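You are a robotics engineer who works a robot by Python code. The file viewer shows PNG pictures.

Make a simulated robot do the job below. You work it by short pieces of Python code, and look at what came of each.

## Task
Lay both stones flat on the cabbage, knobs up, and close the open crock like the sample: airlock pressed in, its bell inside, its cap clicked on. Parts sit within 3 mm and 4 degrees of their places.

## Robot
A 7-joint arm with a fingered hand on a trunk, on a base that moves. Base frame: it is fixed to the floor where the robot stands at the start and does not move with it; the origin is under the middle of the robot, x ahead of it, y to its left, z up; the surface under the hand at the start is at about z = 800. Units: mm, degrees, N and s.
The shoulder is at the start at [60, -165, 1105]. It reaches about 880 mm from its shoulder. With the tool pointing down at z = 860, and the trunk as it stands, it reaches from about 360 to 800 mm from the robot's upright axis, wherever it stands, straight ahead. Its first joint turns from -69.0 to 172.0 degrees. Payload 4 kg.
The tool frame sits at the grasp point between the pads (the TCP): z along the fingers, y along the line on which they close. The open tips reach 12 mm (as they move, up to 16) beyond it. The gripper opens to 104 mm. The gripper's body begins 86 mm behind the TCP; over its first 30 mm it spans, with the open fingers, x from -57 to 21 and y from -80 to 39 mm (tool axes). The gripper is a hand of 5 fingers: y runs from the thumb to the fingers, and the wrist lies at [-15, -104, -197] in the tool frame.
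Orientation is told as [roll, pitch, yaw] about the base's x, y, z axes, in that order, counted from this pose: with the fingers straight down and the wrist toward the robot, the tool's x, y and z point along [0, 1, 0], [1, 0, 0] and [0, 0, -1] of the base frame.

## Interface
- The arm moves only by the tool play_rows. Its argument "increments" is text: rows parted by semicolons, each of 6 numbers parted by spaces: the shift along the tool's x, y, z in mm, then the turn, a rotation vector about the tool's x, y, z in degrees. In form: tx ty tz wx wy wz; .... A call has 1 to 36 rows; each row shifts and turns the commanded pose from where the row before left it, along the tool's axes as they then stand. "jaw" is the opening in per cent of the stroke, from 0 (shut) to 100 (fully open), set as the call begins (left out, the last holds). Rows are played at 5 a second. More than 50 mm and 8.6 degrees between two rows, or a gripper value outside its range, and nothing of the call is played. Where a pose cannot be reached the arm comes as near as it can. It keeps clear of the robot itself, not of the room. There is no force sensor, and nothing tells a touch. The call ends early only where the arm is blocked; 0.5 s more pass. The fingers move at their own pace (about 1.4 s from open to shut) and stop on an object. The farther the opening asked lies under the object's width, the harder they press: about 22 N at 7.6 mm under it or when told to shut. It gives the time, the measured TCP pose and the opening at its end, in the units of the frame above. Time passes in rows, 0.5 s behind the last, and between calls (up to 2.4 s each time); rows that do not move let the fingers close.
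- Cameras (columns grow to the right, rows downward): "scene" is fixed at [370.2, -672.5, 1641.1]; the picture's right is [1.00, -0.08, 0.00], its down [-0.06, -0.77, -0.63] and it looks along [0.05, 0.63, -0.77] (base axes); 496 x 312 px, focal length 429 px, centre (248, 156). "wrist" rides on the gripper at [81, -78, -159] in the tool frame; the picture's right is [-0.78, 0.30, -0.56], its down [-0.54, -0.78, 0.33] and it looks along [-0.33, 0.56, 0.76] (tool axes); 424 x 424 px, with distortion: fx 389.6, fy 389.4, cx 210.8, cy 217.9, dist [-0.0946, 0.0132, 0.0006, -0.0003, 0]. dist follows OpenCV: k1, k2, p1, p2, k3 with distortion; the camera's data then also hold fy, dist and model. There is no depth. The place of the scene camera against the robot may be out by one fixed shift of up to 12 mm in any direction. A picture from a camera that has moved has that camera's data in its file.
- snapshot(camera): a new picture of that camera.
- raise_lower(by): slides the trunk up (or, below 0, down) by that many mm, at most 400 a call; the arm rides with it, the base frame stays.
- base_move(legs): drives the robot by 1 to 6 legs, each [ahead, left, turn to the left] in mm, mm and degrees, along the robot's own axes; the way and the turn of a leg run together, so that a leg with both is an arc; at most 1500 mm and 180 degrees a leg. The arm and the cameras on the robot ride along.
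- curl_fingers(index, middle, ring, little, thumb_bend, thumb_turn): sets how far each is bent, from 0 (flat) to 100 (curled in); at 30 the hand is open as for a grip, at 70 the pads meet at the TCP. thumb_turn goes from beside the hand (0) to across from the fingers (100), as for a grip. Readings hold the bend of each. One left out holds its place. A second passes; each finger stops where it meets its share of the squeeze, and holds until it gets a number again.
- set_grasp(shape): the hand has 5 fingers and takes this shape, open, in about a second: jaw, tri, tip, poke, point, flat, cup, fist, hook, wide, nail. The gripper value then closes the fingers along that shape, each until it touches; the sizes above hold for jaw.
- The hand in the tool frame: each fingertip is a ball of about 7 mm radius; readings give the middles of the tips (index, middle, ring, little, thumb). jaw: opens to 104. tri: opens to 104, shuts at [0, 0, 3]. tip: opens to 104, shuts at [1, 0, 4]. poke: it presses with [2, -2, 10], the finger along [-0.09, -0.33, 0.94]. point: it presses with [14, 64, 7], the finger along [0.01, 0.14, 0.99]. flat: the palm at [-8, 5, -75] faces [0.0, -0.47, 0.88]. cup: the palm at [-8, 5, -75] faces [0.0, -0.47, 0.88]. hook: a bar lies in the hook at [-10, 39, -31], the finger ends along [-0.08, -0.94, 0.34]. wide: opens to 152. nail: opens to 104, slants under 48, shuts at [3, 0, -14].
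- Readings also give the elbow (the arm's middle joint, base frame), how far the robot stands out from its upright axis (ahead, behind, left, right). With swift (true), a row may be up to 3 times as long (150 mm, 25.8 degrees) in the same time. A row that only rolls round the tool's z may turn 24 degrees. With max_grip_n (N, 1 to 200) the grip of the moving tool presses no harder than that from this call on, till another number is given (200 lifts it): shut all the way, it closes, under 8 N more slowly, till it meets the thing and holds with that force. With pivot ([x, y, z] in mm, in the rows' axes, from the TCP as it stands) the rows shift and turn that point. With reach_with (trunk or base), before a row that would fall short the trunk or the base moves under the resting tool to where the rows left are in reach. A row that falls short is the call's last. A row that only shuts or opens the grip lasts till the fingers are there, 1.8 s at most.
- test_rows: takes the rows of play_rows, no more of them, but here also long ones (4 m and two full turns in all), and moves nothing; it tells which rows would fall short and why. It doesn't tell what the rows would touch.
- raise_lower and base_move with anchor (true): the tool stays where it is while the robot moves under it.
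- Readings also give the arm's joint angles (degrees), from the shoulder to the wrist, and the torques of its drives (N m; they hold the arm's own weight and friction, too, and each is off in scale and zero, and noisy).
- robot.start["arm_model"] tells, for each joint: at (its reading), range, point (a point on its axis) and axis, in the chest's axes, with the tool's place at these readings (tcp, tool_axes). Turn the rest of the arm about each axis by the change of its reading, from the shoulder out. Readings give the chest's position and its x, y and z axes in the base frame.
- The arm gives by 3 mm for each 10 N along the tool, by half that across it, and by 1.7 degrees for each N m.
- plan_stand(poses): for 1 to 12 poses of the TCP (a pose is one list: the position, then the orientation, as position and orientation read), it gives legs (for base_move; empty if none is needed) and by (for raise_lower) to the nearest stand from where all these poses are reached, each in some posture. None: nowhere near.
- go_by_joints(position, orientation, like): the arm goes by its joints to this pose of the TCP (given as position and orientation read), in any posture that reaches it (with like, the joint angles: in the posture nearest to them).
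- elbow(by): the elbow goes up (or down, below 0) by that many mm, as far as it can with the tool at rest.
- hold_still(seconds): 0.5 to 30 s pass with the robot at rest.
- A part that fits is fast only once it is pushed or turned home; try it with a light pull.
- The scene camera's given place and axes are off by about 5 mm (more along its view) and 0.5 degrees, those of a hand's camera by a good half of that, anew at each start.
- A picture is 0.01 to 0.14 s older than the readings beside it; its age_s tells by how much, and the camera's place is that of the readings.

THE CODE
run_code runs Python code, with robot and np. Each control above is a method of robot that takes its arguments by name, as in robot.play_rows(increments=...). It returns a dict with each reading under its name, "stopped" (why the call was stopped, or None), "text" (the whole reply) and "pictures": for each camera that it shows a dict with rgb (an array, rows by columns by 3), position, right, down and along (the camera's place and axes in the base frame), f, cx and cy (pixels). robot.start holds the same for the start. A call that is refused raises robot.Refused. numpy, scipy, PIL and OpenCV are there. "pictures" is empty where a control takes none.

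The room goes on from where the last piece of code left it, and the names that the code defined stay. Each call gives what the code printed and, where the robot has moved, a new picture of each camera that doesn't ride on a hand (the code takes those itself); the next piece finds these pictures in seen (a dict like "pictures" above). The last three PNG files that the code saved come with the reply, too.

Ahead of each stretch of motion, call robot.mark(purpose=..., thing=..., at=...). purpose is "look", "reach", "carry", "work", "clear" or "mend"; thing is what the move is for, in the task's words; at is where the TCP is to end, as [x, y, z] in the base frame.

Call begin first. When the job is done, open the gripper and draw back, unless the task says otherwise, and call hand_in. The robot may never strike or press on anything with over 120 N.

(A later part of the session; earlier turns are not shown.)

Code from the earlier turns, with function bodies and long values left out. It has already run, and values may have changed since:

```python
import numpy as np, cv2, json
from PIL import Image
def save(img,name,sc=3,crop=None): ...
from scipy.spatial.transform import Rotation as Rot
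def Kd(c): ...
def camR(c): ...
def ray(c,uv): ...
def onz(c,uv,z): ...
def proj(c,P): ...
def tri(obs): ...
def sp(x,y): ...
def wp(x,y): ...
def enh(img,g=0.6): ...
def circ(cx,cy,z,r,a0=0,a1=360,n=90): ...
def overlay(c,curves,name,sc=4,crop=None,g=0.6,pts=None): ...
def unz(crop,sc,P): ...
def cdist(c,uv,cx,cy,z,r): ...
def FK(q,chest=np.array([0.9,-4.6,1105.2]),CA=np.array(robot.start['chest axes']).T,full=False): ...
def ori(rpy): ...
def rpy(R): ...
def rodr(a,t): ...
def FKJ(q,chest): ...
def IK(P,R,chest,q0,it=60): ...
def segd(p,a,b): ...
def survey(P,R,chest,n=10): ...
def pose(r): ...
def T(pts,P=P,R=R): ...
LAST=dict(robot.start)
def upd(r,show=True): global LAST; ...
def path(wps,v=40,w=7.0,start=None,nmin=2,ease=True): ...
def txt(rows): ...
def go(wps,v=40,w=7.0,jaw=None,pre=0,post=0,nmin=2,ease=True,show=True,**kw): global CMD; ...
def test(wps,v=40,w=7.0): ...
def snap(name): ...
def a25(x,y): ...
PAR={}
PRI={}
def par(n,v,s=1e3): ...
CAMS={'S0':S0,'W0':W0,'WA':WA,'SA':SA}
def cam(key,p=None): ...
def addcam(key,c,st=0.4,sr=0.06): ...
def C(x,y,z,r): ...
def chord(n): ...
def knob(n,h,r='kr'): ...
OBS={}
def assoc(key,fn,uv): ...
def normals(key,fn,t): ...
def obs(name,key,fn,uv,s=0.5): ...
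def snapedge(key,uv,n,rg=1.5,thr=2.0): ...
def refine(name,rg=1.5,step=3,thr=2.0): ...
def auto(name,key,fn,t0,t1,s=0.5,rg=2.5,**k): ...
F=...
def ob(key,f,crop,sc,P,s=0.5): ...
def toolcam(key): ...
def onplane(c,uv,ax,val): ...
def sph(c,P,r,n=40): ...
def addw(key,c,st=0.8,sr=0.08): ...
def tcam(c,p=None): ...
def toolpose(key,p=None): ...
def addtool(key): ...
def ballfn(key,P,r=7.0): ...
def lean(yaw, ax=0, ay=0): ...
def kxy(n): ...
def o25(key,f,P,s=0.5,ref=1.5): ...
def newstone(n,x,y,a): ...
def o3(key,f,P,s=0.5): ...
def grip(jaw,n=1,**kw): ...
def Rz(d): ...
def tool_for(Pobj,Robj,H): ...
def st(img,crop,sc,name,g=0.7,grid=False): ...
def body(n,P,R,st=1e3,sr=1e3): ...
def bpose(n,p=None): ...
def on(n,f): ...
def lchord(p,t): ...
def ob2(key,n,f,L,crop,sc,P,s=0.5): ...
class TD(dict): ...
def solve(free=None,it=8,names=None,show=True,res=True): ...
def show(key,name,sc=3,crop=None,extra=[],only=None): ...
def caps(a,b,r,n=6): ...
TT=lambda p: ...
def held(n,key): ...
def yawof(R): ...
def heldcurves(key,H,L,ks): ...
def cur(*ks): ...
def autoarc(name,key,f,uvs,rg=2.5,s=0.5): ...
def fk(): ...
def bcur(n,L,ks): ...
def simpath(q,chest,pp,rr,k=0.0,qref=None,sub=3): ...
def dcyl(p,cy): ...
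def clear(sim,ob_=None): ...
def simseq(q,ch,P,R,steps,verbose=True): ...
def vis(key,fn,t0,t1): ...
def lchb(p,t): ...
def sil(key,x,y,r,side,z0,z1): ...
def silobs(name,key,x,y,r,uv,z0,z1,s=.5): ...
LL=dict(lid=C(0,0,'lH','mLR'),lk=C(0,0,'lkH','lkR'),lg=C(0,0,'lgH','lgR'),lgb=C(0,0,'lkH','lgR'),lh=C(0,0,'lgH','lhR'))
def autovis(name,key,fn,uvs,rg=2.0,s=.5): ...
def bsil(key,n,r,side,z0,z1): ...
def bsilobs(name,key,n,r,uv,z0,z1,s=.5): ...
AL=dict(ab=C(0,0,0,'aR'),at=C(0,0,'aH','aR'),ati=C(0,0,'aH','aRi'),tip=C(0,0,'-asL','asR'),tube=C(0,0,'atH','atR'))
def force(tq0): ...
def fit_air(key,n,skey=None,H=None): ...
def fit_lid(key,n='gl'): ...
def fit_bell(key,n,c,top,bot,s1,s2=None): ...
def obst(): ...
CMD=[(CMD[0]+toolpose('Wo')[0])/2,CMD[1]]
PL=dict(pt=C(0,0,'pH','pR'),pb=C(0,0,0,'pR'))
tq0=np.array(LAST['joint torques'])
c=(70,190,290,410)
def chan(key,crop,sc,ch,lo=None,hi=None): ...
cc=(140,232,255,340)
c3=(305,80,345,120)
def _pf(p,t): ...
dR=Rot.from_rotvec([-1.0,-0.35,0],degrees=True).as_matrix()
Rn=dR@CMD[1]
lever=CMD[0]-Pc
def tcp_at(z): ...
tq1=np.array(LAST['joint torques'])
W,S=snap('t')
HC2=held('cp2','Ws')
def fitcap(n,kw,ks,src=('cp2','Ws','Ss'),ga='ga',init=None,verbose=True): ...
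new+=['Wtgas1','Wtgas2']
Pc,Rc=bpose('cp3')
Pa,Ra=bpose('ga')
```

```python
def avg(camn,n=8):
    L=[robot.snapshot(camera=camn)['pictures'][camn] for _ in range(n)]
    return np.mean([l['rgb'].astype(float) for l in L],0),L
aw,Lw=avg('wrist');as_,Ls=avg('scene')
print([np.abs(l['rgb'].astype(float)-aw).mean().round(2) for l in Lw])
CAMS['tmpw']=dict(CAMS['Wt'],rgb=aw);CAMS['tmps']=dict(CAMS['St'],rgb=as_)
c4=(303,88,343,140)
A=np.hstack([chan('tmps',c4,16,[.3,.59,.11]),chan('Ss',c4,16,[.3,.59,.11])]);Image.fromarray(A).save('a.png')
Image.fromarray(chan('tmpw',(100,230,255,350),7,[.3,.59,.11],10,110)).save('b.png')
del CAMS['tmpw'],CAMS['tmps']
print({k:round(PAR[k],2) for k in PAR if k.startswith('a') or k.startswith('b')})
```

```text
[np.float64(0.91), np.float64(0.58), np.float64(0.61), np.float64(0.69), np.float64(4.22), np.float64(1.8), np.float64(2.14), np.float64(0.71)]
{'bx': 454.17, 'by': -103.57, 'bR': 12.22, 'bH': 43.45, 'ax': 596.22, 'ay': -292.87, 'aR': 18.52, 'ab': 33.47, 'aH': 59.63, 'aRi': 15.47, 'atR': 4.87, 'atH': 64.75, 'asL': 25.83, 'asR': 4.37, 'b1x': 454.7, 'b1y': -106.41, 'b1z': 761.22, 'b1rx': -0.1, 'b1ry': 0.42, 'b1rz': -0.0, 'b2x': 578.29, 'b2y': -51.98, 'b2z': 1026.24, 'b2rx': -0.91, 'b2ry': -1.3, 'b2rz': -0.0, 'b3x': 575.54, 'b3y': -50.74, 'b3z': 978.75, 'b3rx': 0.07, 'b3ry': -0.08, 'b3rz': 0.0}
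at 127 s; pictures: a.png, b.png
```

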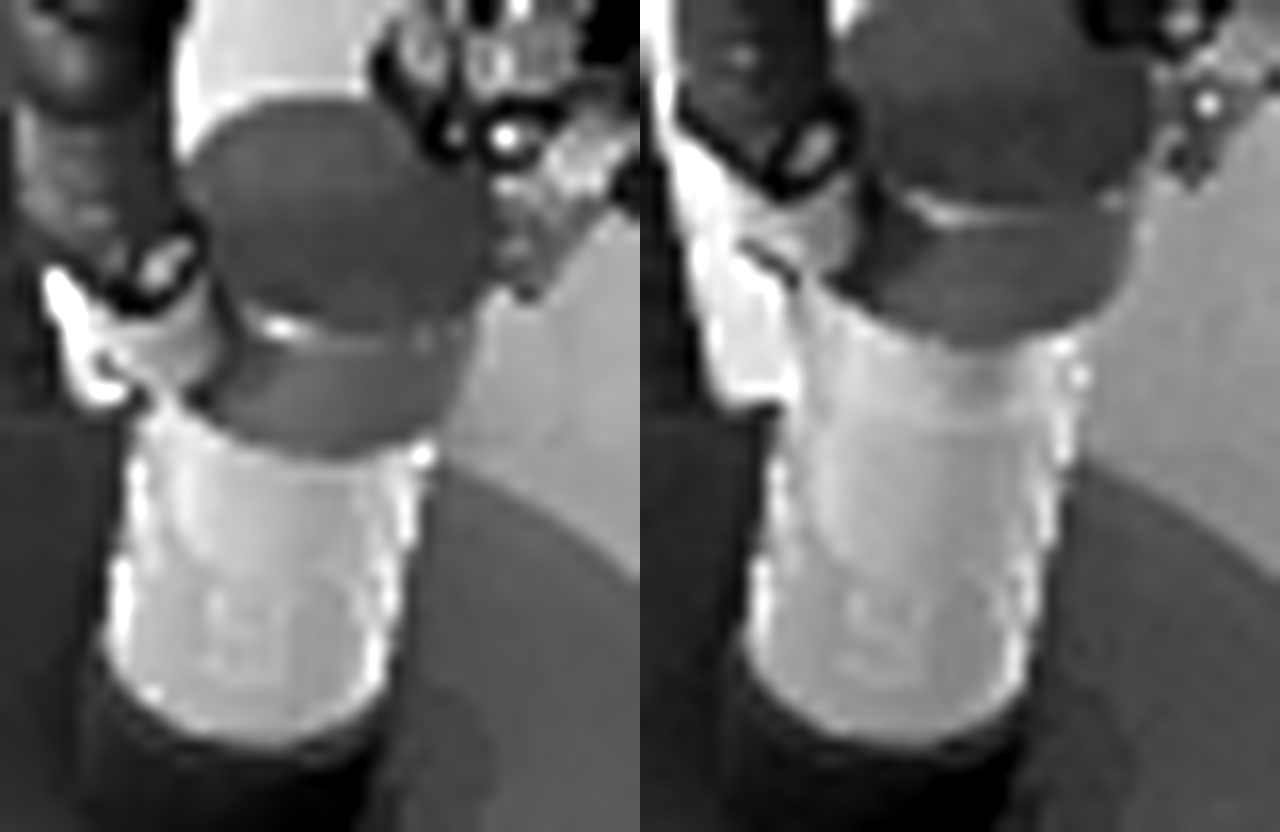

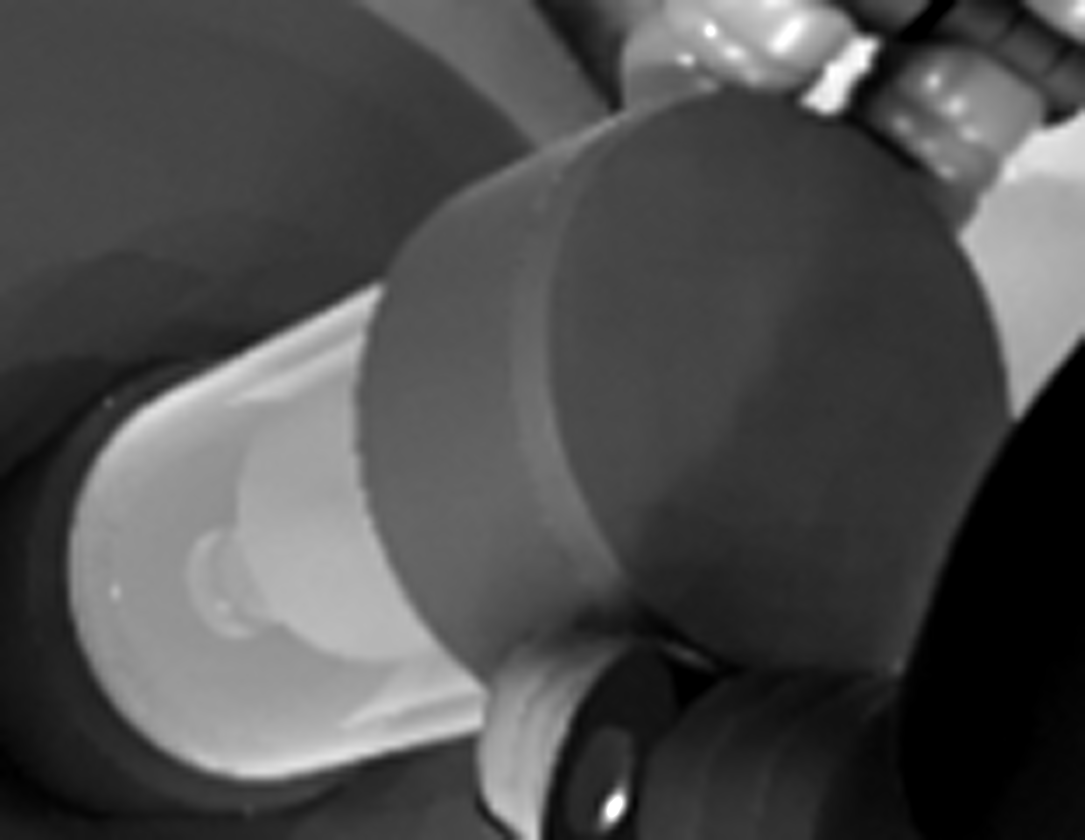

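```python
P1=CMD[0]+[-0.75,0.6,0]
robot.mark(purpose='work',thing='cap',at=(P1+[0,0,-6]).round().tolist())
r=go([(P1+[0,0,-0.2],Rn),(P1+[0,0,-3.2],Rn)],v=1.5,ease=False)
tq2=np.array(LAST['joint torques']);print(force(tq0),force(tq1))
W,S=snap('u'); addw('Wu',W); addcam('Su',S)
def track(n,kw,ks,src,ga='ga'):
    global HC2
    HC2=held(src[0],src[1])
    new=fitcap(n,kw,ks,src=src)
    for key,skey in((kw,src[1]),(ks,src[2])):
        for suf in('gaab','gas1','gas2'):
            o=OBS.get(skey+suf)
            if o is None: continue
            if suf=='gaab':
                t=np.degrees(np.unwrap(np.radians(assoc(skey,o['fn'],o['uv'])))); t=np.linspace(t.min(),t.max(),10)
                obs(key+suf,key,o['fn'],proj(cam(key),o['fn'](PAR,t)),0.5)
            else:
                t=assoc(skey,o['fn'],o['uv']); t=np.linspace(t.min(),t.min()+0.7*(t.max()-t.min()),5)
                bsilobs(key+suf,key,ga,'aR',proj(cam(key),o['fn'](PAR,t)),0,60)
            new.append(key+suf)
    for i,rg in enumerate((3.5,2,1.0)):
        for k in new: refine(k,rg if n in k else min(rg,1.5))
        solve(show=(n,ga) if i==2 else False,res=(kw,ks))
    Pc,Rc=bpose(n);Pa,Ra=bpose(ga);print('cap-airlock',Pc-Pa,'tilt',np.degrees(Rc[:2,2]),'in hand',held(n,kw)[0],'tcp',toolpose(kw)[0])
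    show(kw,'a.png',4,c,extra=bcur(n,PL,['pb'])); show(ks,'b.png',16,(303,85,345,140),extra=bcur(n,PL,['pt','pb']))
track('cp4','Wu','Su',('cp3','Wt','St'))
```

```text
stopped None | pos [576.4, -52.8, 1026.3] ori [-1.2, -2.1, 24.4] w 31.9 | q [42.3, 48.5, -44.3, 104.6, 50.1, -65.2, 17.2] elbow [224.1, -293.5, 1162.4] chest [0.5, 111.6, 1324.7]
   tips [[8.9, 23.0, 4.4], [-8.7, 24.0, 4.4], [-25.0, -5.3, -64.6], [-36.4, -5.6, -70.2], [-0.9, -26.8, 3.2]] bend [58.0, 57.0, 100.0, 100.0, 55.0, 100.0] tq [13.71, 3.65, 7.47, 2.81, -0.53, 0.58, 0.02]
   err [-0.39 -1.08  0.51] [-0.05 -0.23  0.36]
[-0.01  0.9  -0.71] [ 1.38  1.07 -3.68]
2 gax=575.98(0.28)  gay=-52.19(0.33)  gaz=954.66(0.61)  garx=-0.00(0.11)  gary=-0.17(0.15)  garz=-0.00(0.01)  cp4x=575.85(0.43)  cp4y=-52.26(0.36)  cp4z=1008.49(0.69)  cp4rx=-1.21(0.50)  cp4ry=-0.75(0.64)  cp4rz=0.00(0.01)
Wucp4pt:0.47  Wucp4pb:0.20  Wucp4pf:0.17  Sucp4pb:0.11  Sucp4pf:0.24  Wugaab:0.05  Wugas1:0.07  Wugas2:0.07  Sugaab:0.13
cap-airlock [-0.14 -0.06 53.83] tilt [ 1.17 -1.68] in hand [ 0.26 -1.49 17.39] tcp [ 576.57  -51.79 1025.93]
at 128 s; pictures: scene, a.png, b.png
```

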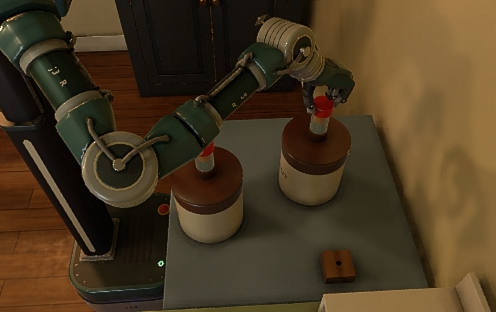

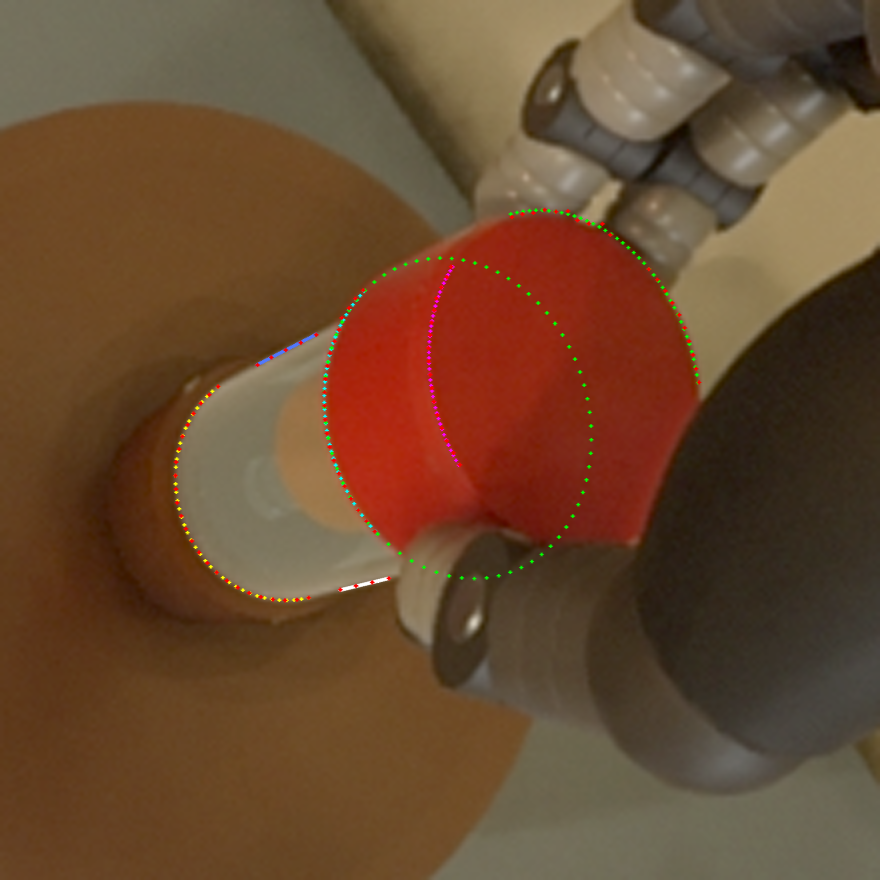

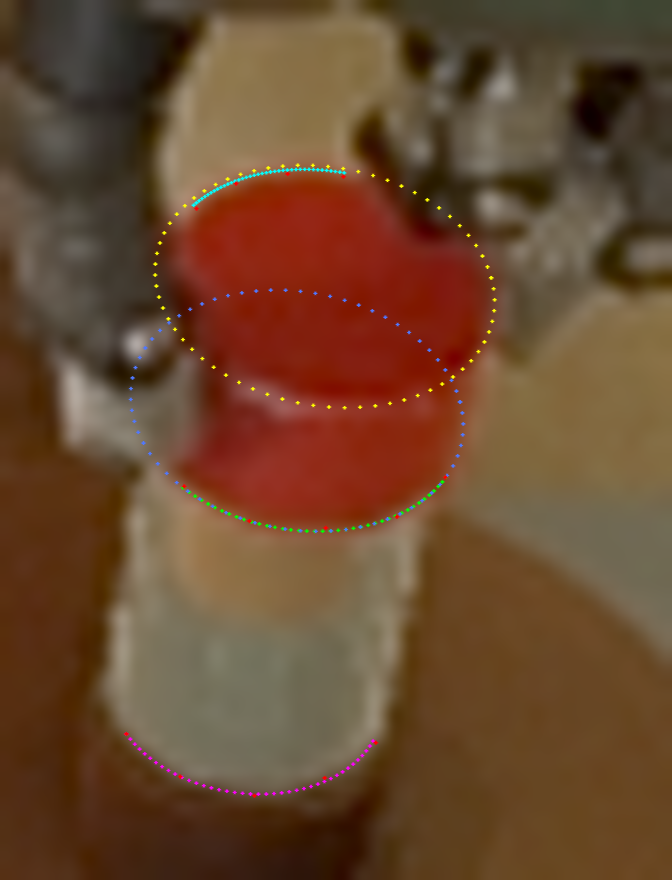

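```python
Pfree=CMD[0].copy()
robot.mark(purpose='work',thing='cap',at=(Pfree+[0,0,-3]).round().tolist())
r=go([(Pfree+[0,0,-8.0],Rn)],v=2.0,ease=False)
print(force(tq0),force(tq1),force(tq2))
W,S=snap('v'); addw('Wv',W); addcam('Sv',S)
track('cp5','Wv','Sv',('cp4','Wu','Su'))
```

```text
stopped None | pos [577.1, -51.8, 1024.9] ori [-1.4, -2.4, 24.3] w 32.3 | q [42.1, 48.3, -44.3, 104.2, 49.7, -64.7, 17.1] elbow [224.4, -292.0, 1161.4] chest [-1.4, 112.2, 1325.7]
   tips [[8.9, 23.0, 4.4], [-9.2, 23.0, 3.7], [-25.0, -5.3, -64.6], [-36.4, -5.6, -70.2], [0.2, -27.3, 2.9]] bend [58.0, 58.0, 100.0, 100.0, 55.0, 100.0] tq [9.23, 3.4, 4.32, 1.08, -0.32, 0.22, -0.05]
   err [ 0.31 -0.08  7.11] [-0.11 -0.59  0.25]
[-2.38 -0.71  8.55] [-0.97 -0.54  5.57] [-2.38 -1.61  9.26]
2 gax=576.02(0.28)  gay=-52.17(0.31)  gaz=954.70(0.59)  garx=-0.01(0.10)  gary=-0.18(0.15)  garz=-0.00(0.01)  cp5x=575.90(0.43)  cp5y=-52.07(0.35)  cp5z=1007.85(0.67)  cp5rx=-0.51(0.51)  cp5ry=-0.43(0.62)  cp5rz=-0.00(0.01)
Wvcp5pt:0.42  Wvcp5pb:0.26  Wvcp5pf:0.31  Svcp5pb:0.11  Svcp5pf:0.20  Wvgaab:0.09  Wvgas1:0.04  Wvgas2:0.06  Svgaab:0.13
cap-airlock [-0.13  0.11 53.15] tilt [ 0.36 -1.22] in hand [ 0.44 -1.97 16.65] tcp [ 577.06  -51.59 1024.58]
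at 129 s; pictures: scene, a.png, b.png
```

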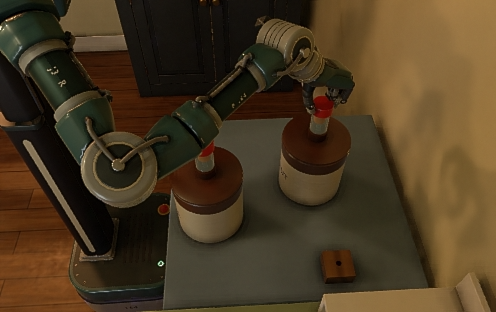

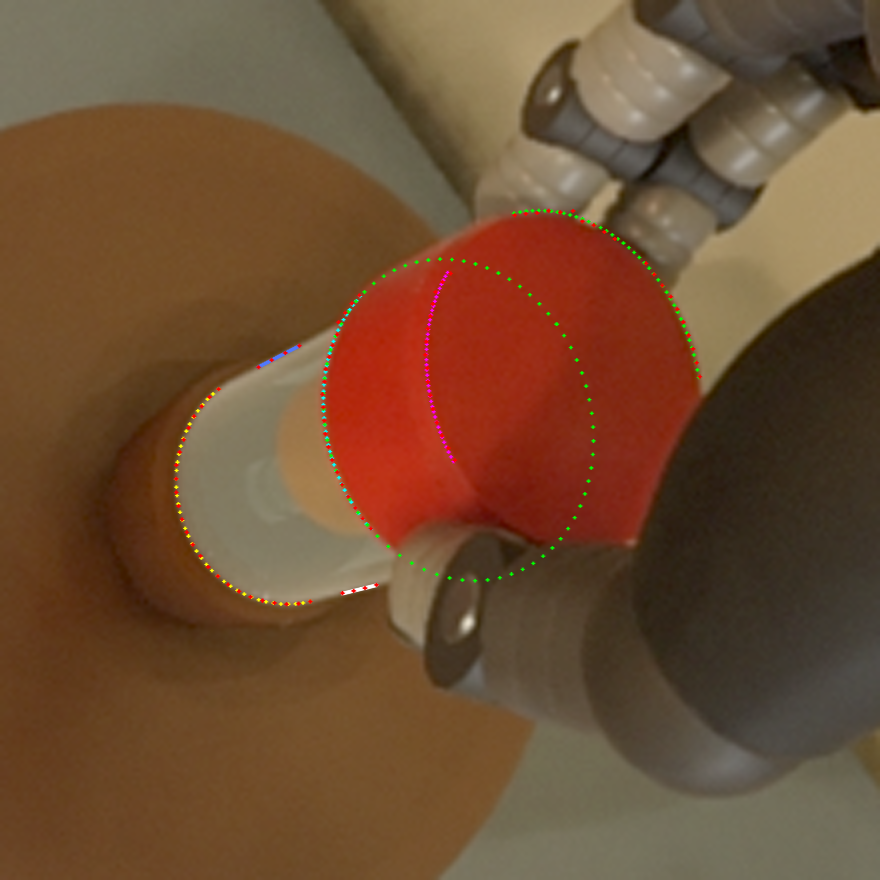

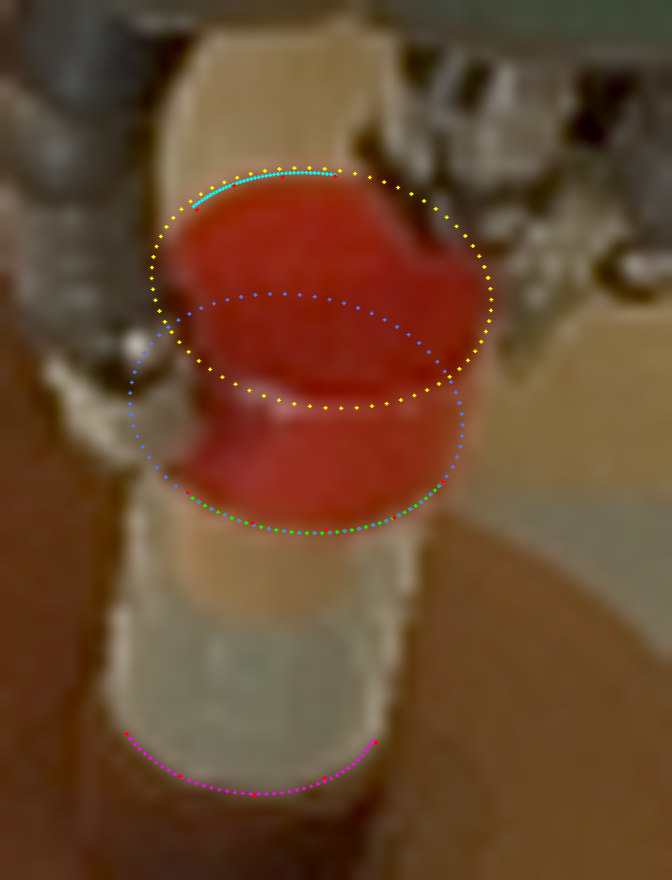

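```python
r=go([(Pfree+[0,0,-16.0],Rn)],v=2.0,ease=False)
print(force(tq0),force(tq1),force(tq2))
W,S=snap('w'); addw('Ww',W); addcam('Sw',S)
track('cp6','Ww','Sw',('cp4','Wu','Su'))
```

```text
stopped None | pos [576.8, -52.1, 1021.7] ori [-1.3, -2.6, 24.2] w 33.1 | q [41.8, 48.1, -44.3, 103.7, 49.6, -63.9, 16.8] elbow [223.4, -297.1, 1159.1] chest [-3.9, 113.0, 1326.5]
   tips [[8.4, 21.2, 3.6], [-9.5, 22.6, 3.2], [-25.0, -5.3, -64.6], [-36.4, -5.6, -70.2], [-0.7, -28.2, 3.2]] bend [59.0, 58.0, 100.0, 100.0, 55.0, 100.0] tq [5.16, 3.28, -0.04, -1.65, -0.19, -0.65, -0.08]
   err [ 0.01 -0.38 11.91] [ 0.06 -0.73  0.15]
[-3.95 -1.19 18.75] [-2.53 -1.01 15.78] [-3.95 -2.1  19.46]
2 gax=576.02(0.27)  gay=-52.25(0.30)  gaz=954.75(0.58)  garx=-0.01(0.10)  gary=-0.18(0.15)  garz=-0.00(0.01)  cp6x=575.53(0.42)  cp6y=-52.00(0.34)  cp6z=1006.74(0.67)  cp6rx=-0.76(0.49)  cp6ry=0.02(0.60)  cp6rz=0.00(0.01)
Wwcp6pt:0.36  Wwcp6pb:0.26  Wwcp6pf:0.22  Swcp6pb:0.21  Swcp6pf:0.13  Wwgaab:0.07  Wwgas1:0.06  Wwgas2:0.07  Swgaab:0.13
cap-airlock [-0.49  0.26 52.  ] tilt [ 0.64 -1.1 ] in hand [ 0.39 -2.59 15.56] tcp [ 577.23  -51.27 1022.41]
at 131 s; pictures: scene, a.png, b.png
```

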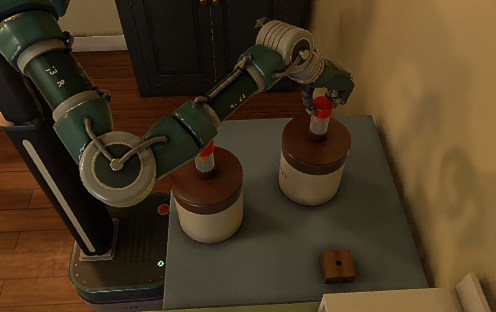

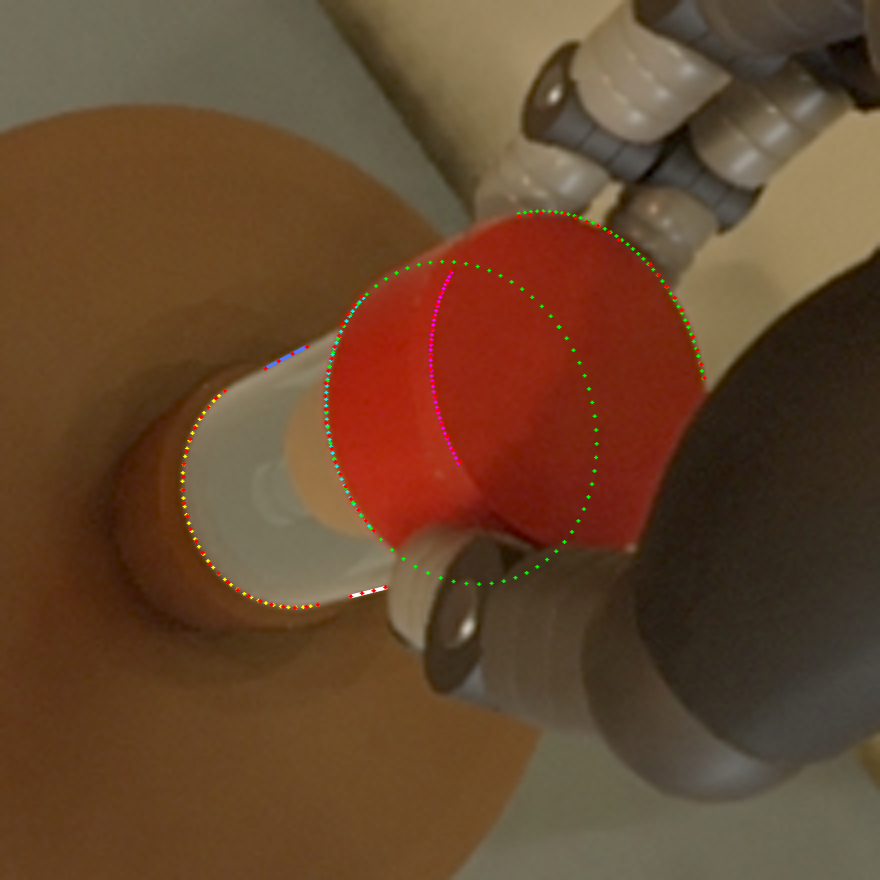

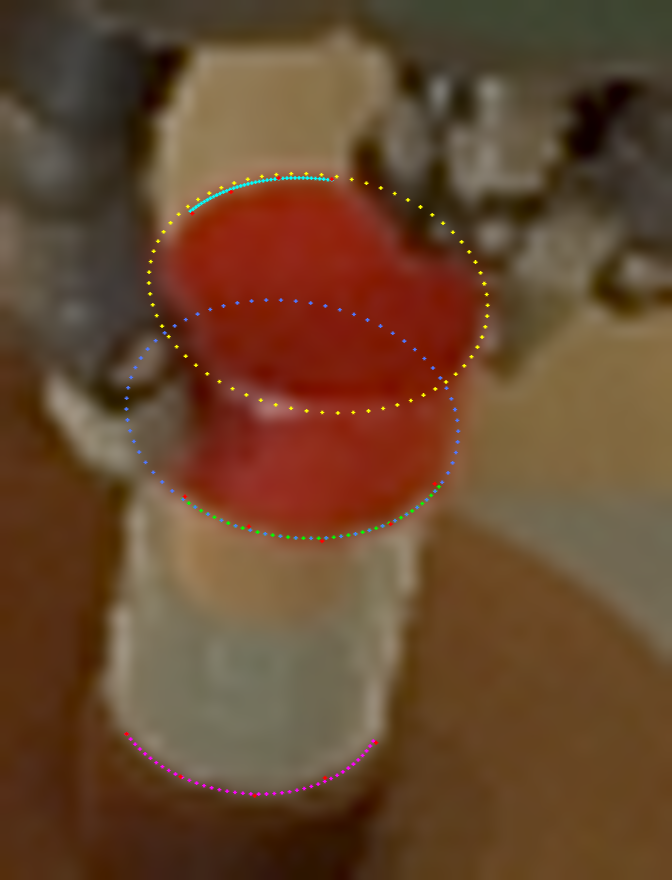

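```python
r=go([(Pfree+[0,0,-20.5],Rn)],v=2.3,ease=False)
print(force(tq0),force(tq1),force(tq2))
W,S=snap('x'); addw('Wx',W); addcam('Sx',S)
track('cp7','Wx','Sx',('cp6','Ww','Sw'))
```

```text
stopped None | pos [577.5, -51.1, 1019.9] ori [-1.4, -3.0, 24.3] w 33.8 | q [41.6, 48.1, -44.3, 103.7, 49.3, -63.6, 16.8] elbow [223.6, -292.3, 1157.5] chest [-4.4, 111.7, 1325.9]
   tips [[8.4, 21.2, 3.6], [-9.3, 21.5, 3.5], [-25.0, -5.3, -64.6], [-36.4, -5.6, -70.2], [-0.7, -28.2, 3.2]] bend [59.0, 59.0, 100.0, 100.0, 55.0, 100.0] tq [1.42, 3.91, -2.49, -2.32, 0.07, -1.37, -0.07]
   err [ 0.71  0.62 14.61] [ 0.13 -1.13  0.25]
[-2.78 -1.1  24.36] [-1.35 -0.92 21.38] [-2.79 -2.01 25.07]
2 gax=576.03(0.27)  gay=-52.24(0.29)  gaz=954.69(0.57)  garx=-0.01(0.10)  gary=-0.18(0.15)  garz=-0.00(0.01)  cp7x=575.42(0.43)  cp7y=-51.97(0.33)  cp7z=1006.47(0.66)  cp7rx=-0.15(0.51)  cp7ry=0.23(0.59)  cp7rz=0.00(0.01)
Wxcp7pt:0.33  Wxcp7pb:0.33  Wxcp7pf:0.20  Sxcp7pb:0.25  Sxcp7pf:0.15  Wxgaab:0.10  Wxgas1:0.10  Wxgas2:0.07  Sxgaab:0.13
cap-airlock [-0.61  0.27 51.78] tilt [ 0.52 -0.93] in hand [ 0.38 -3.   14.44] tcp [ 577.45  -51.07 1021.05]
at 131 s; pictures: scene, a.png, b.png
```

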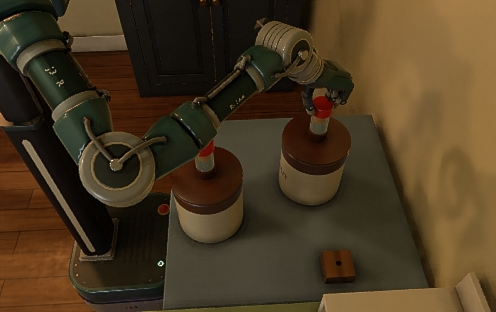

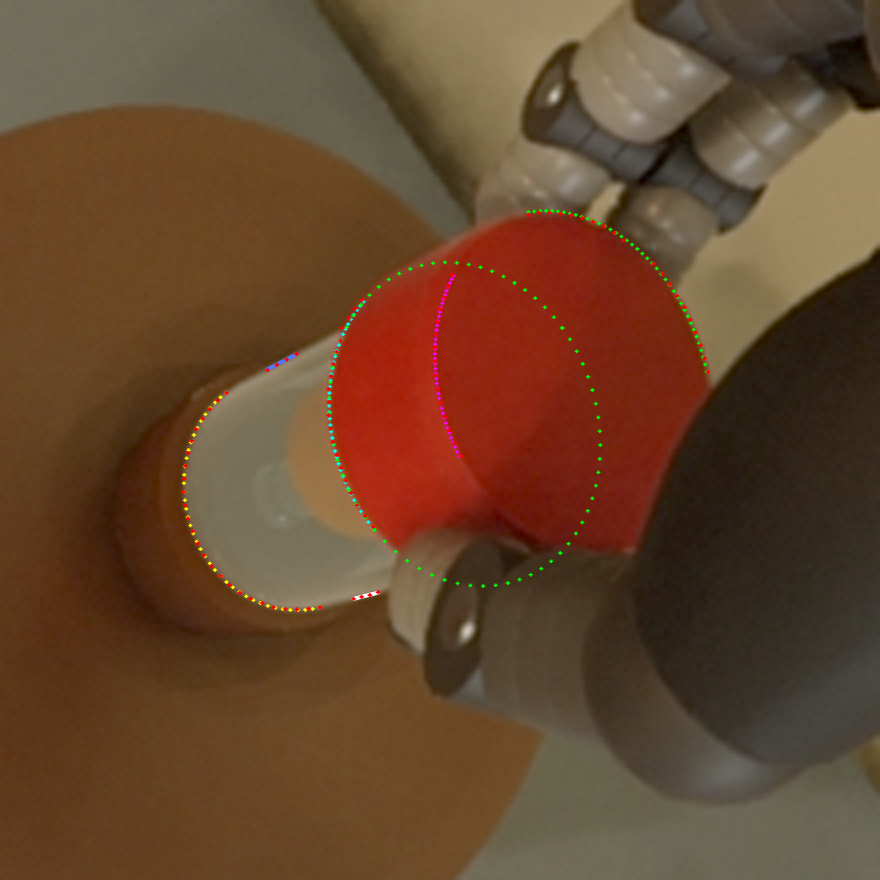

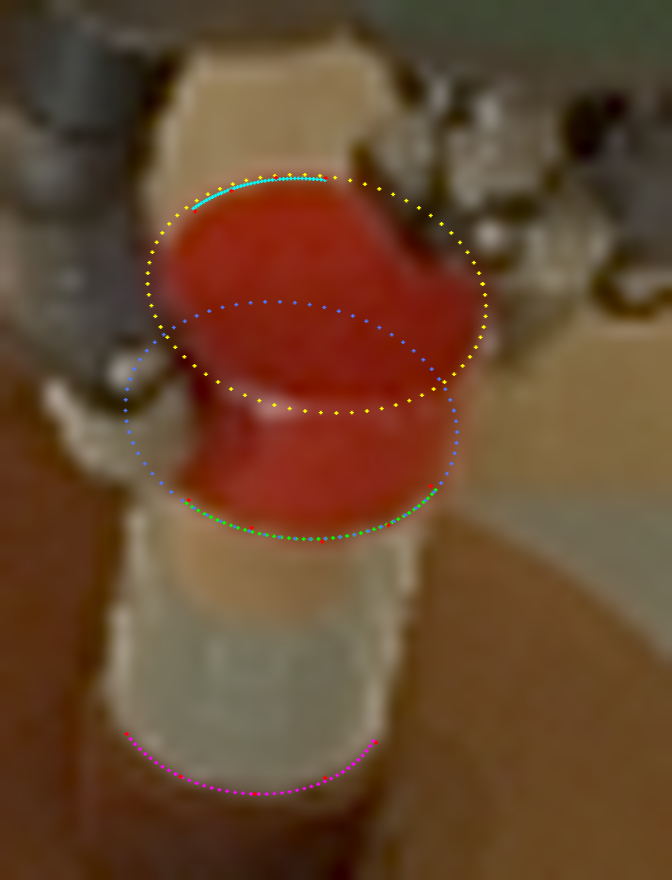

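```python
robot.mark(purpose='work',thing='cap',at=(Pfree+[0,0,1]).round().tolist())
r=go([(Pfree+[0,0,-5],Rn),(Pfree+[0,0,1.0],Rn)],v=4.0,ease=False)
print(force(tq0),force(tq1),force(tq2))
W,S=snap('y'); addw('Wy',W); addcam('Sy',S)
c5=(275,88,360,185)
A=np.hstack([chan(k,c5,8,[.3,.59,.11],0,140) for k in('Sx','Sy')]);Image.fromarray(A).save('a.png')
c6=(70,230,260,380)
A=np.hstack([chan(k,c6,4,[.3,.59,.11],0,140) for k in('Wx','Wy')]);Image.fromarray(A).save('b.png')
d=CAMS['Sy']['rgb'].astype(float).mean(2)-CAMS['Sx']['rgb'].astype(float).mean(2)
save(np.repeat((128+4*d[88:215,265:365]).clip(0,255).astype(np.uint8)[...,None],3,2),'c.png',7)
```

```text
stopped None | pos [575.5, -53.1, 1025.2] ori [-1.2, -2.0, 24.4] w 32.8 | q [42.1, 48.6, -44.1, 104.8, 50.0, -65.3, 17.2] elbow [223.9, -294.7, 1160.2] chest [2.2, 111.5, 1324.3]
   tips [[8.4, 21.2, 3.6], [-9.4, 22.7, 3.2], [-25.0, -5.3, -64.6], [-36.4, -5.6, -70.2], [-0.7, -28.2, 3.2]] bend [59.0, 58.0, 100.0, 100.0, 55.0, 100.0] tq [16.09, 3.85, 9.25, 4.31, -0.39, 1.17, 0.14]
   err [-1.29 -1.38 -1.59] [-0.09 -0.14  0.36]
[ 1.07  0.4  -6.29] [ 2.46  0.56 -9.26] [ 1.08 -0.5  -5.57]
at 133 s; pictures: scene, a.png, b.png, c.png
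```

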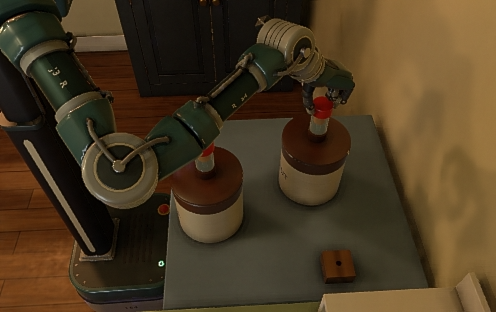

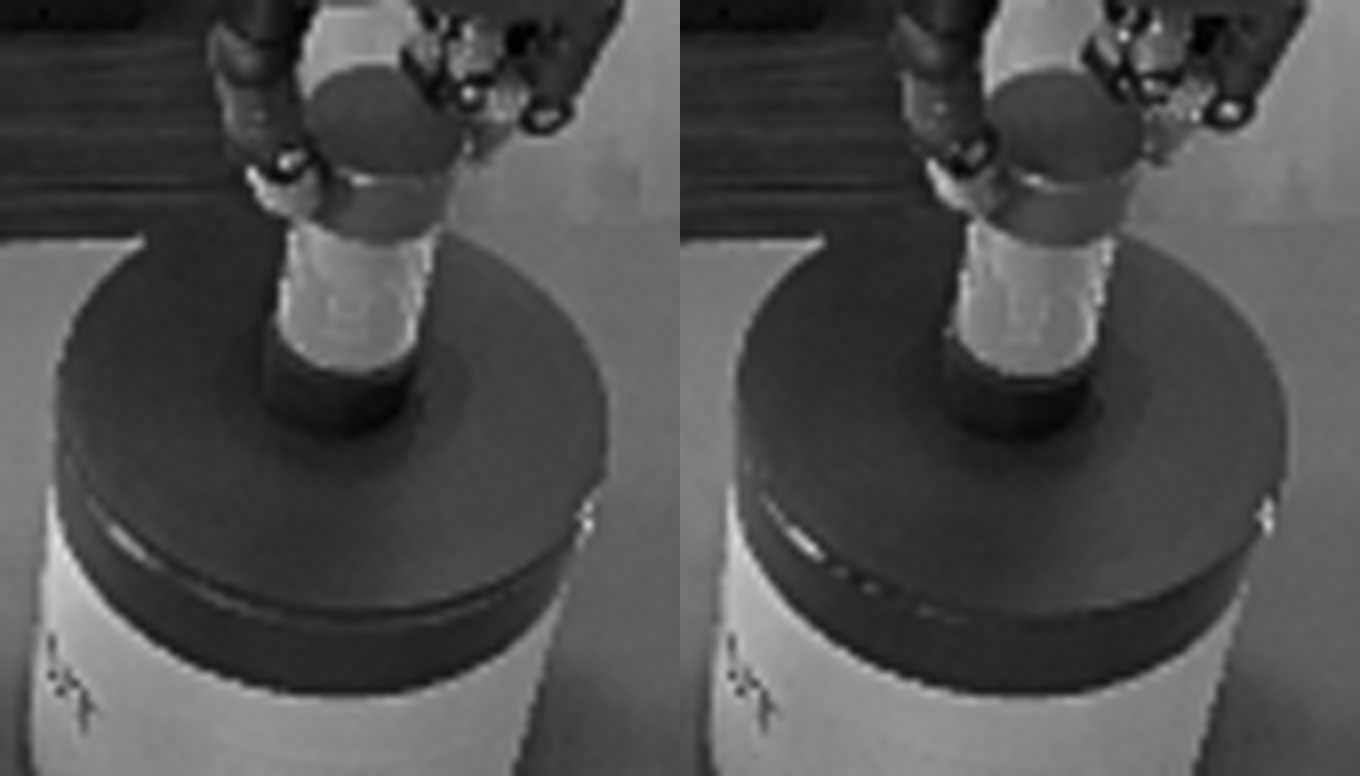

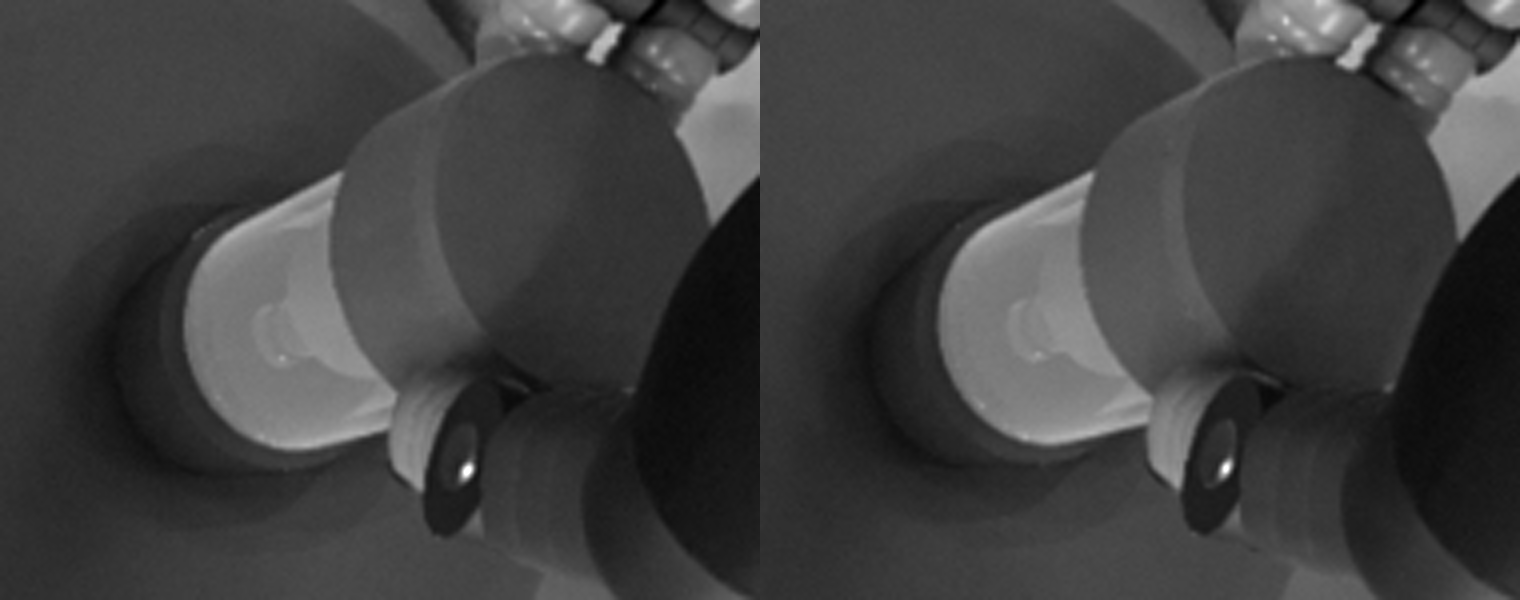

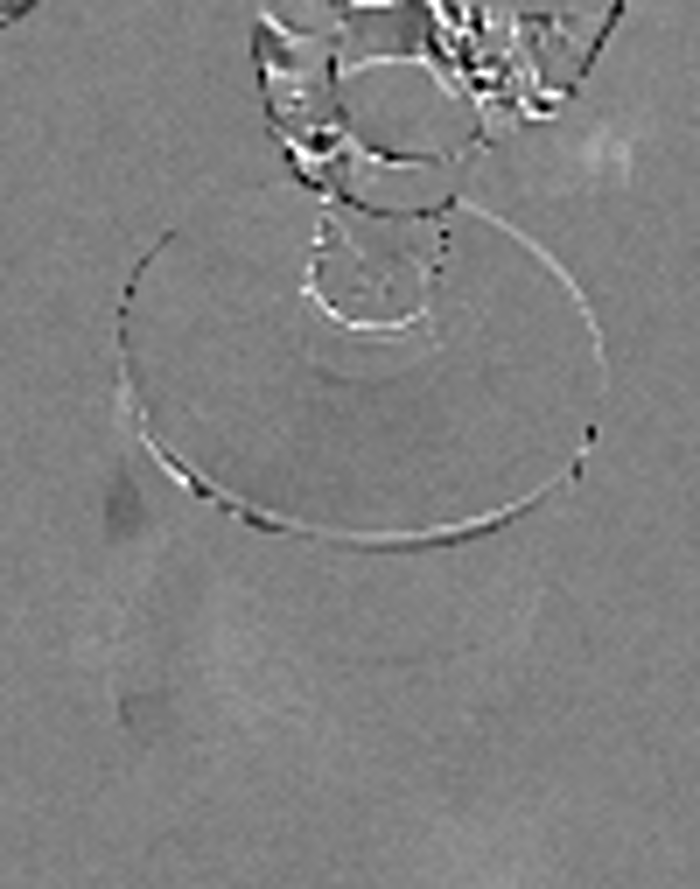

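```python
def track2(n,g,kw,ks,src,gsrc='ga'):
    global HC2
    Pa,Ra=bpose(gsrc);body(g,Pa,Ra,st=3,sr=1.5);PRI[g+'rz']=(0,.01)
    HC2=held(src[0],src[1]);new=fitcap(n,kw,ks,src=src)
    for key,skey in((kw,'Ws'),(ks,'Ss')):
        o=OBS[skey+'gaab'];t=np.degrees(np.unwrap(np.radians(assoc(skey,o['fn'],o['uv'])))); t=np.linspace(t.min(),t.max(),10)
        fn=on(g,AL['ab']);obs(key+g+'ab',key,fn,proj(cam(key),fn(PAR,t)),0.5);new.append(key+g+'ab')
        for suf in('s1','s2'):
            o=OBS[skey+'ga'+suf];t=assoc(skey,o['fn'],o['uv']);t=np.linspace(t.min(),t.min()+0.6*(t.max()-t.min()),5)
            bsilobs(key+g+suf,key,g,'aR',proj(cam(key),o['fn'](PAR,t)),0,60);new.append(key+g+suf)
    for i,rg in enumerate((3.5,2,1.0)):
        for k in new: refine(k,rg if key[0]=='W' or k[0]=='W' else min(rg,1.5))
        solve(show=(n,g) if i==2 else False,res=(kw,ks))
    Pc,Rc=bpose(n);Pg,Rg=bpose(g);print('cap-airlock',Rg.T@(Pc-Pg),'airlock shift',Pg-bpose('ga')[0],'tilts',np.degrees(Rc[:2,2]),np.degrees(Rg[:2,2]),'in hand',held(n,kw)[0],'tcp',toolpose(kw)[0])
    show(kw,'a.png',4,c,extra=bcur(n,PL,['pb'])); show(ks,'b.png',16,(303,85,345,140),extra=bcur(n,PL,['pt','pb']))
track2('cp8','g8','Wy','Sy',('cp6','Ww','Sw'))
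print(CMD[0],Pfree)
print([k for k in OBS if 'gl2' in k], LL.keys())
print({k:round(PAR[k],2) for k in PAR if k.startswith('l') or k.startswith('gl2') or k.startswith('c') and not k.startswith('cp')})
```

```text
1 g8x=575.07(0.49)  g8y=-54.34(0.65)  g8z=955.85(0.98)  g8rx=-0.24(0.46)  g8ry=0.15(0.99)  g8rz=0.00(0.01)  cp8x=574.81(0.54)  cp8y=-54.00(0.65)  cp8z=1007.86(0.79)  cp8rx=0.31(0.52)  cp8ry=-0.07(0.58)  cp8rz=-0.00(0.01)
Wycp8pt:0.44  Wycp8pb:0.29  Wycp8pf:0.11  Sycp8pb:0.02  Sycp8pf:0.23  Wyg8ab:0.07  Wyg8s1:0.42  Wyg8s2:0.05  Syg8ab:0.11  Syg8s1:0.27  Syg8s2:0.17
cap-airlock [-0.38  0.19 52.  ] airlock shift [-0.97 -2.14  1.14] tilts [ 1.16 -1.2 ] [0.13 0.16] in hand [ 0.68 -2.43 17.16] tcp [ 576.59  -53.53 1025.11]
[ 576.79  -51.72 1026.79] [ 576.79  -51.72 1025.79]
['Wigl2lid', 'Wigl2lid3', 'Sigl2lid', 'Sigl2lid2', 'Sigl2lid3', 'Wmgl2lid', 'Wmgl2lid3', 'Wogl2lid'] dict_keys(['lid', 'lk', 'lg', 'lgb', 'lh'])
{'cx': 575.34, 'cy': -52.93, 'cR': 76.96, 'cH': 158.91, 'cB': 124.26, 'cRi': 66.13, 'cBi': 124.15, 'cC': 99.54, 'cRt': 67.72, 'cc': 2.06, 'cRf': 74.86, 'cci': 0.89, 'cfz': 4.11, 'cRF': 74.89, 'cRB': 74.91, 'lx': 330.0, 'ly': 54.39, 'lH': 10.84, 'lkR': 20.96, 'lkH': 36.69, 'lgR': 12.59, 'lgH': 39.31, 'lhR': 6.81, 'lkb': 14.5, 'lkRb': 19.51, 'gl2x': 576.08, 'gl2y': -52.33, 'gl2z': 913.87, 'gl2rx': 0.33, 'gl2ry': -0.01, 'gl2rz': 0.0}
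at 133 s; pictures: a.png, b.png
```

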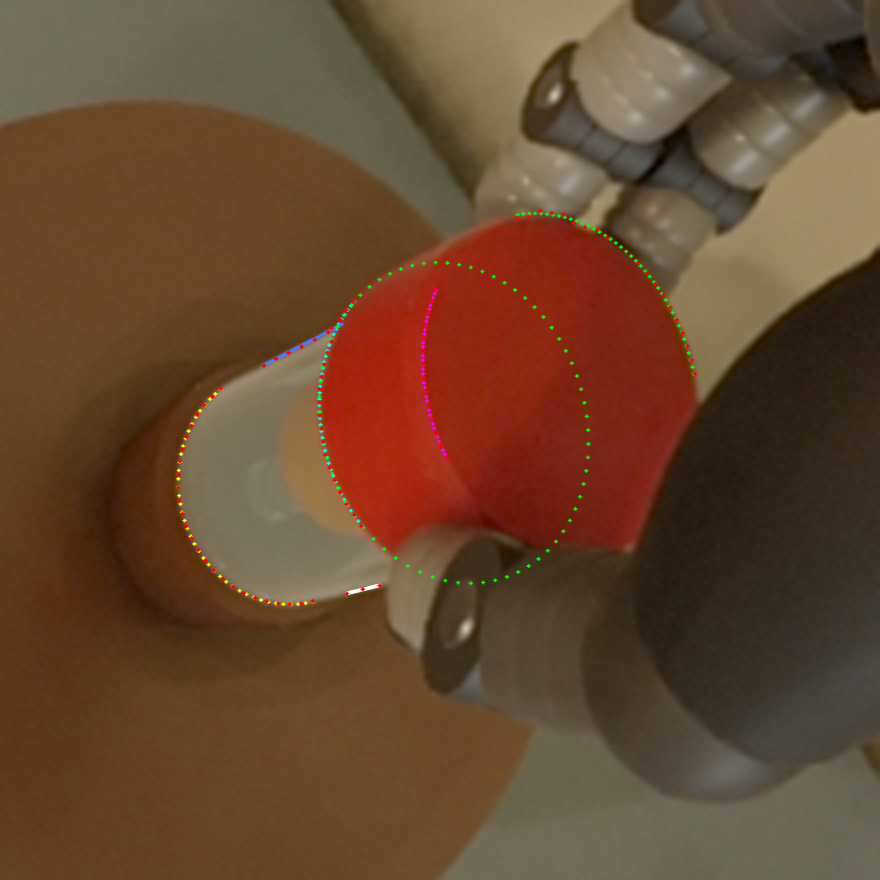

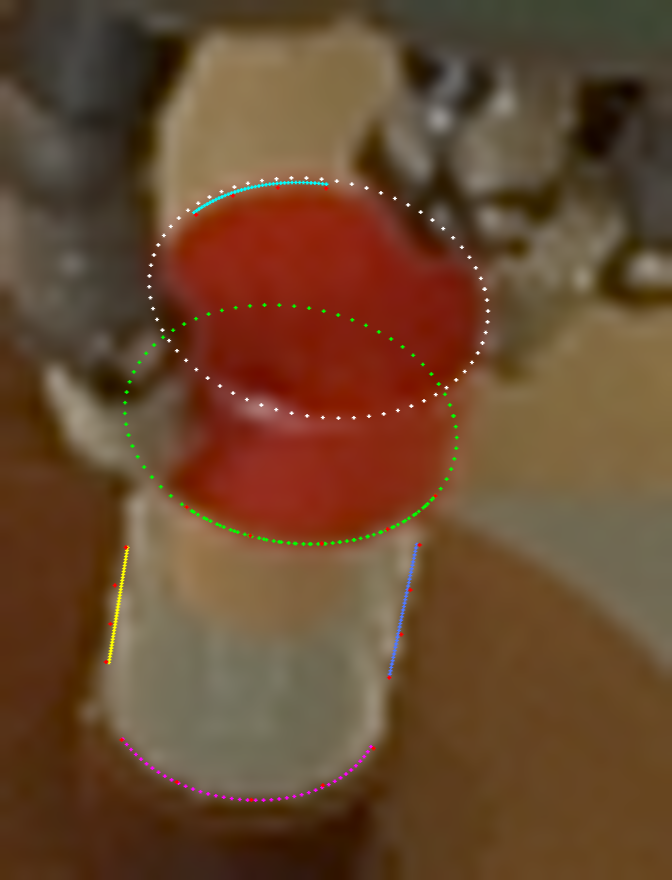

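```python
Pd=CMD[0]+[0.1,1.1,0]
robot.mark(purpose='work',thing='lid',at=(Pd+[0,0,-3]).round().tolist())
r=go([(Pd,Rn),(Pd+[-0.2,-0.5,-6.0],Rn)],v=2.0,ease=False)
print(force(tq0),force(tq1),force(tq2))
W,S=snap('z'); addw('Wz',W); addcam('Sz',S)
track2('cp9','g9','Wz','Sz',('cp6','Ww','Sw'))
d=CAMS['Sz']['rgb'].astype(float).mean(2)-CAMS['Sx']['rgb'].astype(float).mean(2)
save(np.repeat((128+4*d[88:215,265:365]).clip(0,255).astype(np.uint8)[...,None],3,2),'c.png',7)
```

```text
stopped None | pos [575.9, -51.6, 1023.5] ori [-1.2, -2.3, 24.3] w 32.9 | q [41.7, 48.4, -44.1, 104.6, 49.6, -64.7, 17.2] elbow [222.9, -296.0, 1157.7] chest [0.1, 111.7, 1326.3]
   tips [[8.4, 21.2, 3.6], [-9.4, 22.7, 3.2], [-25.0, -5.3, -64.6], [-36.4, -5.6, -70.2], [-0.7, -28.2, 3.2]] bend [59.0, 58.0, 100.0, 100.0, 55.0, 100.0] tq [10.86, 4.46, 5.19, 2.19, 0.01, -0.01, -0.04]
   err [-0.79 -0.48  2.71] [ 0.03 -0.41  0.26]
[2.32 0.72 3.21] [3.73 0.89 0.22] [ 2.32 -0.19  3.93]
2 g9x=575.63(0.49)  g9y=-52.59(0.65)  g9z=954.99(0.97)  g9rx=-0.14(0.46)  g9ry=-0.17(0.97)  g9rz=-0.00(0.01)  cp9x=574.93(0.54)  cp9y=-52.32(0.65)  cp9z=1006.91(0.79)  cp9rx=-0.15(0.50)  cp9ry=-0.11(0.56)  cp9rz=0.00(0.01)
Wzcp9pt:0.44  Wzcp9pb:0.30  Wzcp9pf:0.23  Szcp9pb:0.15  Szcp9pf:0.14  Wzg9ab:0.07  Wzg9s1:0.40  Wzg9s2:0.38  Szg9ab:0.17  Szg9s1:0.20  Szg9s2:0.22
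cap-airlock [-0.53  0.22 51.92] airlock shift [-0.4  -0.41  0.26] tilts [ 0.97 -0.92] [-0.19  0.05] in hand [ 0.5  -2.6  16.32] tcp [ 576.74  -51.66 1023.33]
at 134 s; pictures: scene, a.png, b.png, c.png
```

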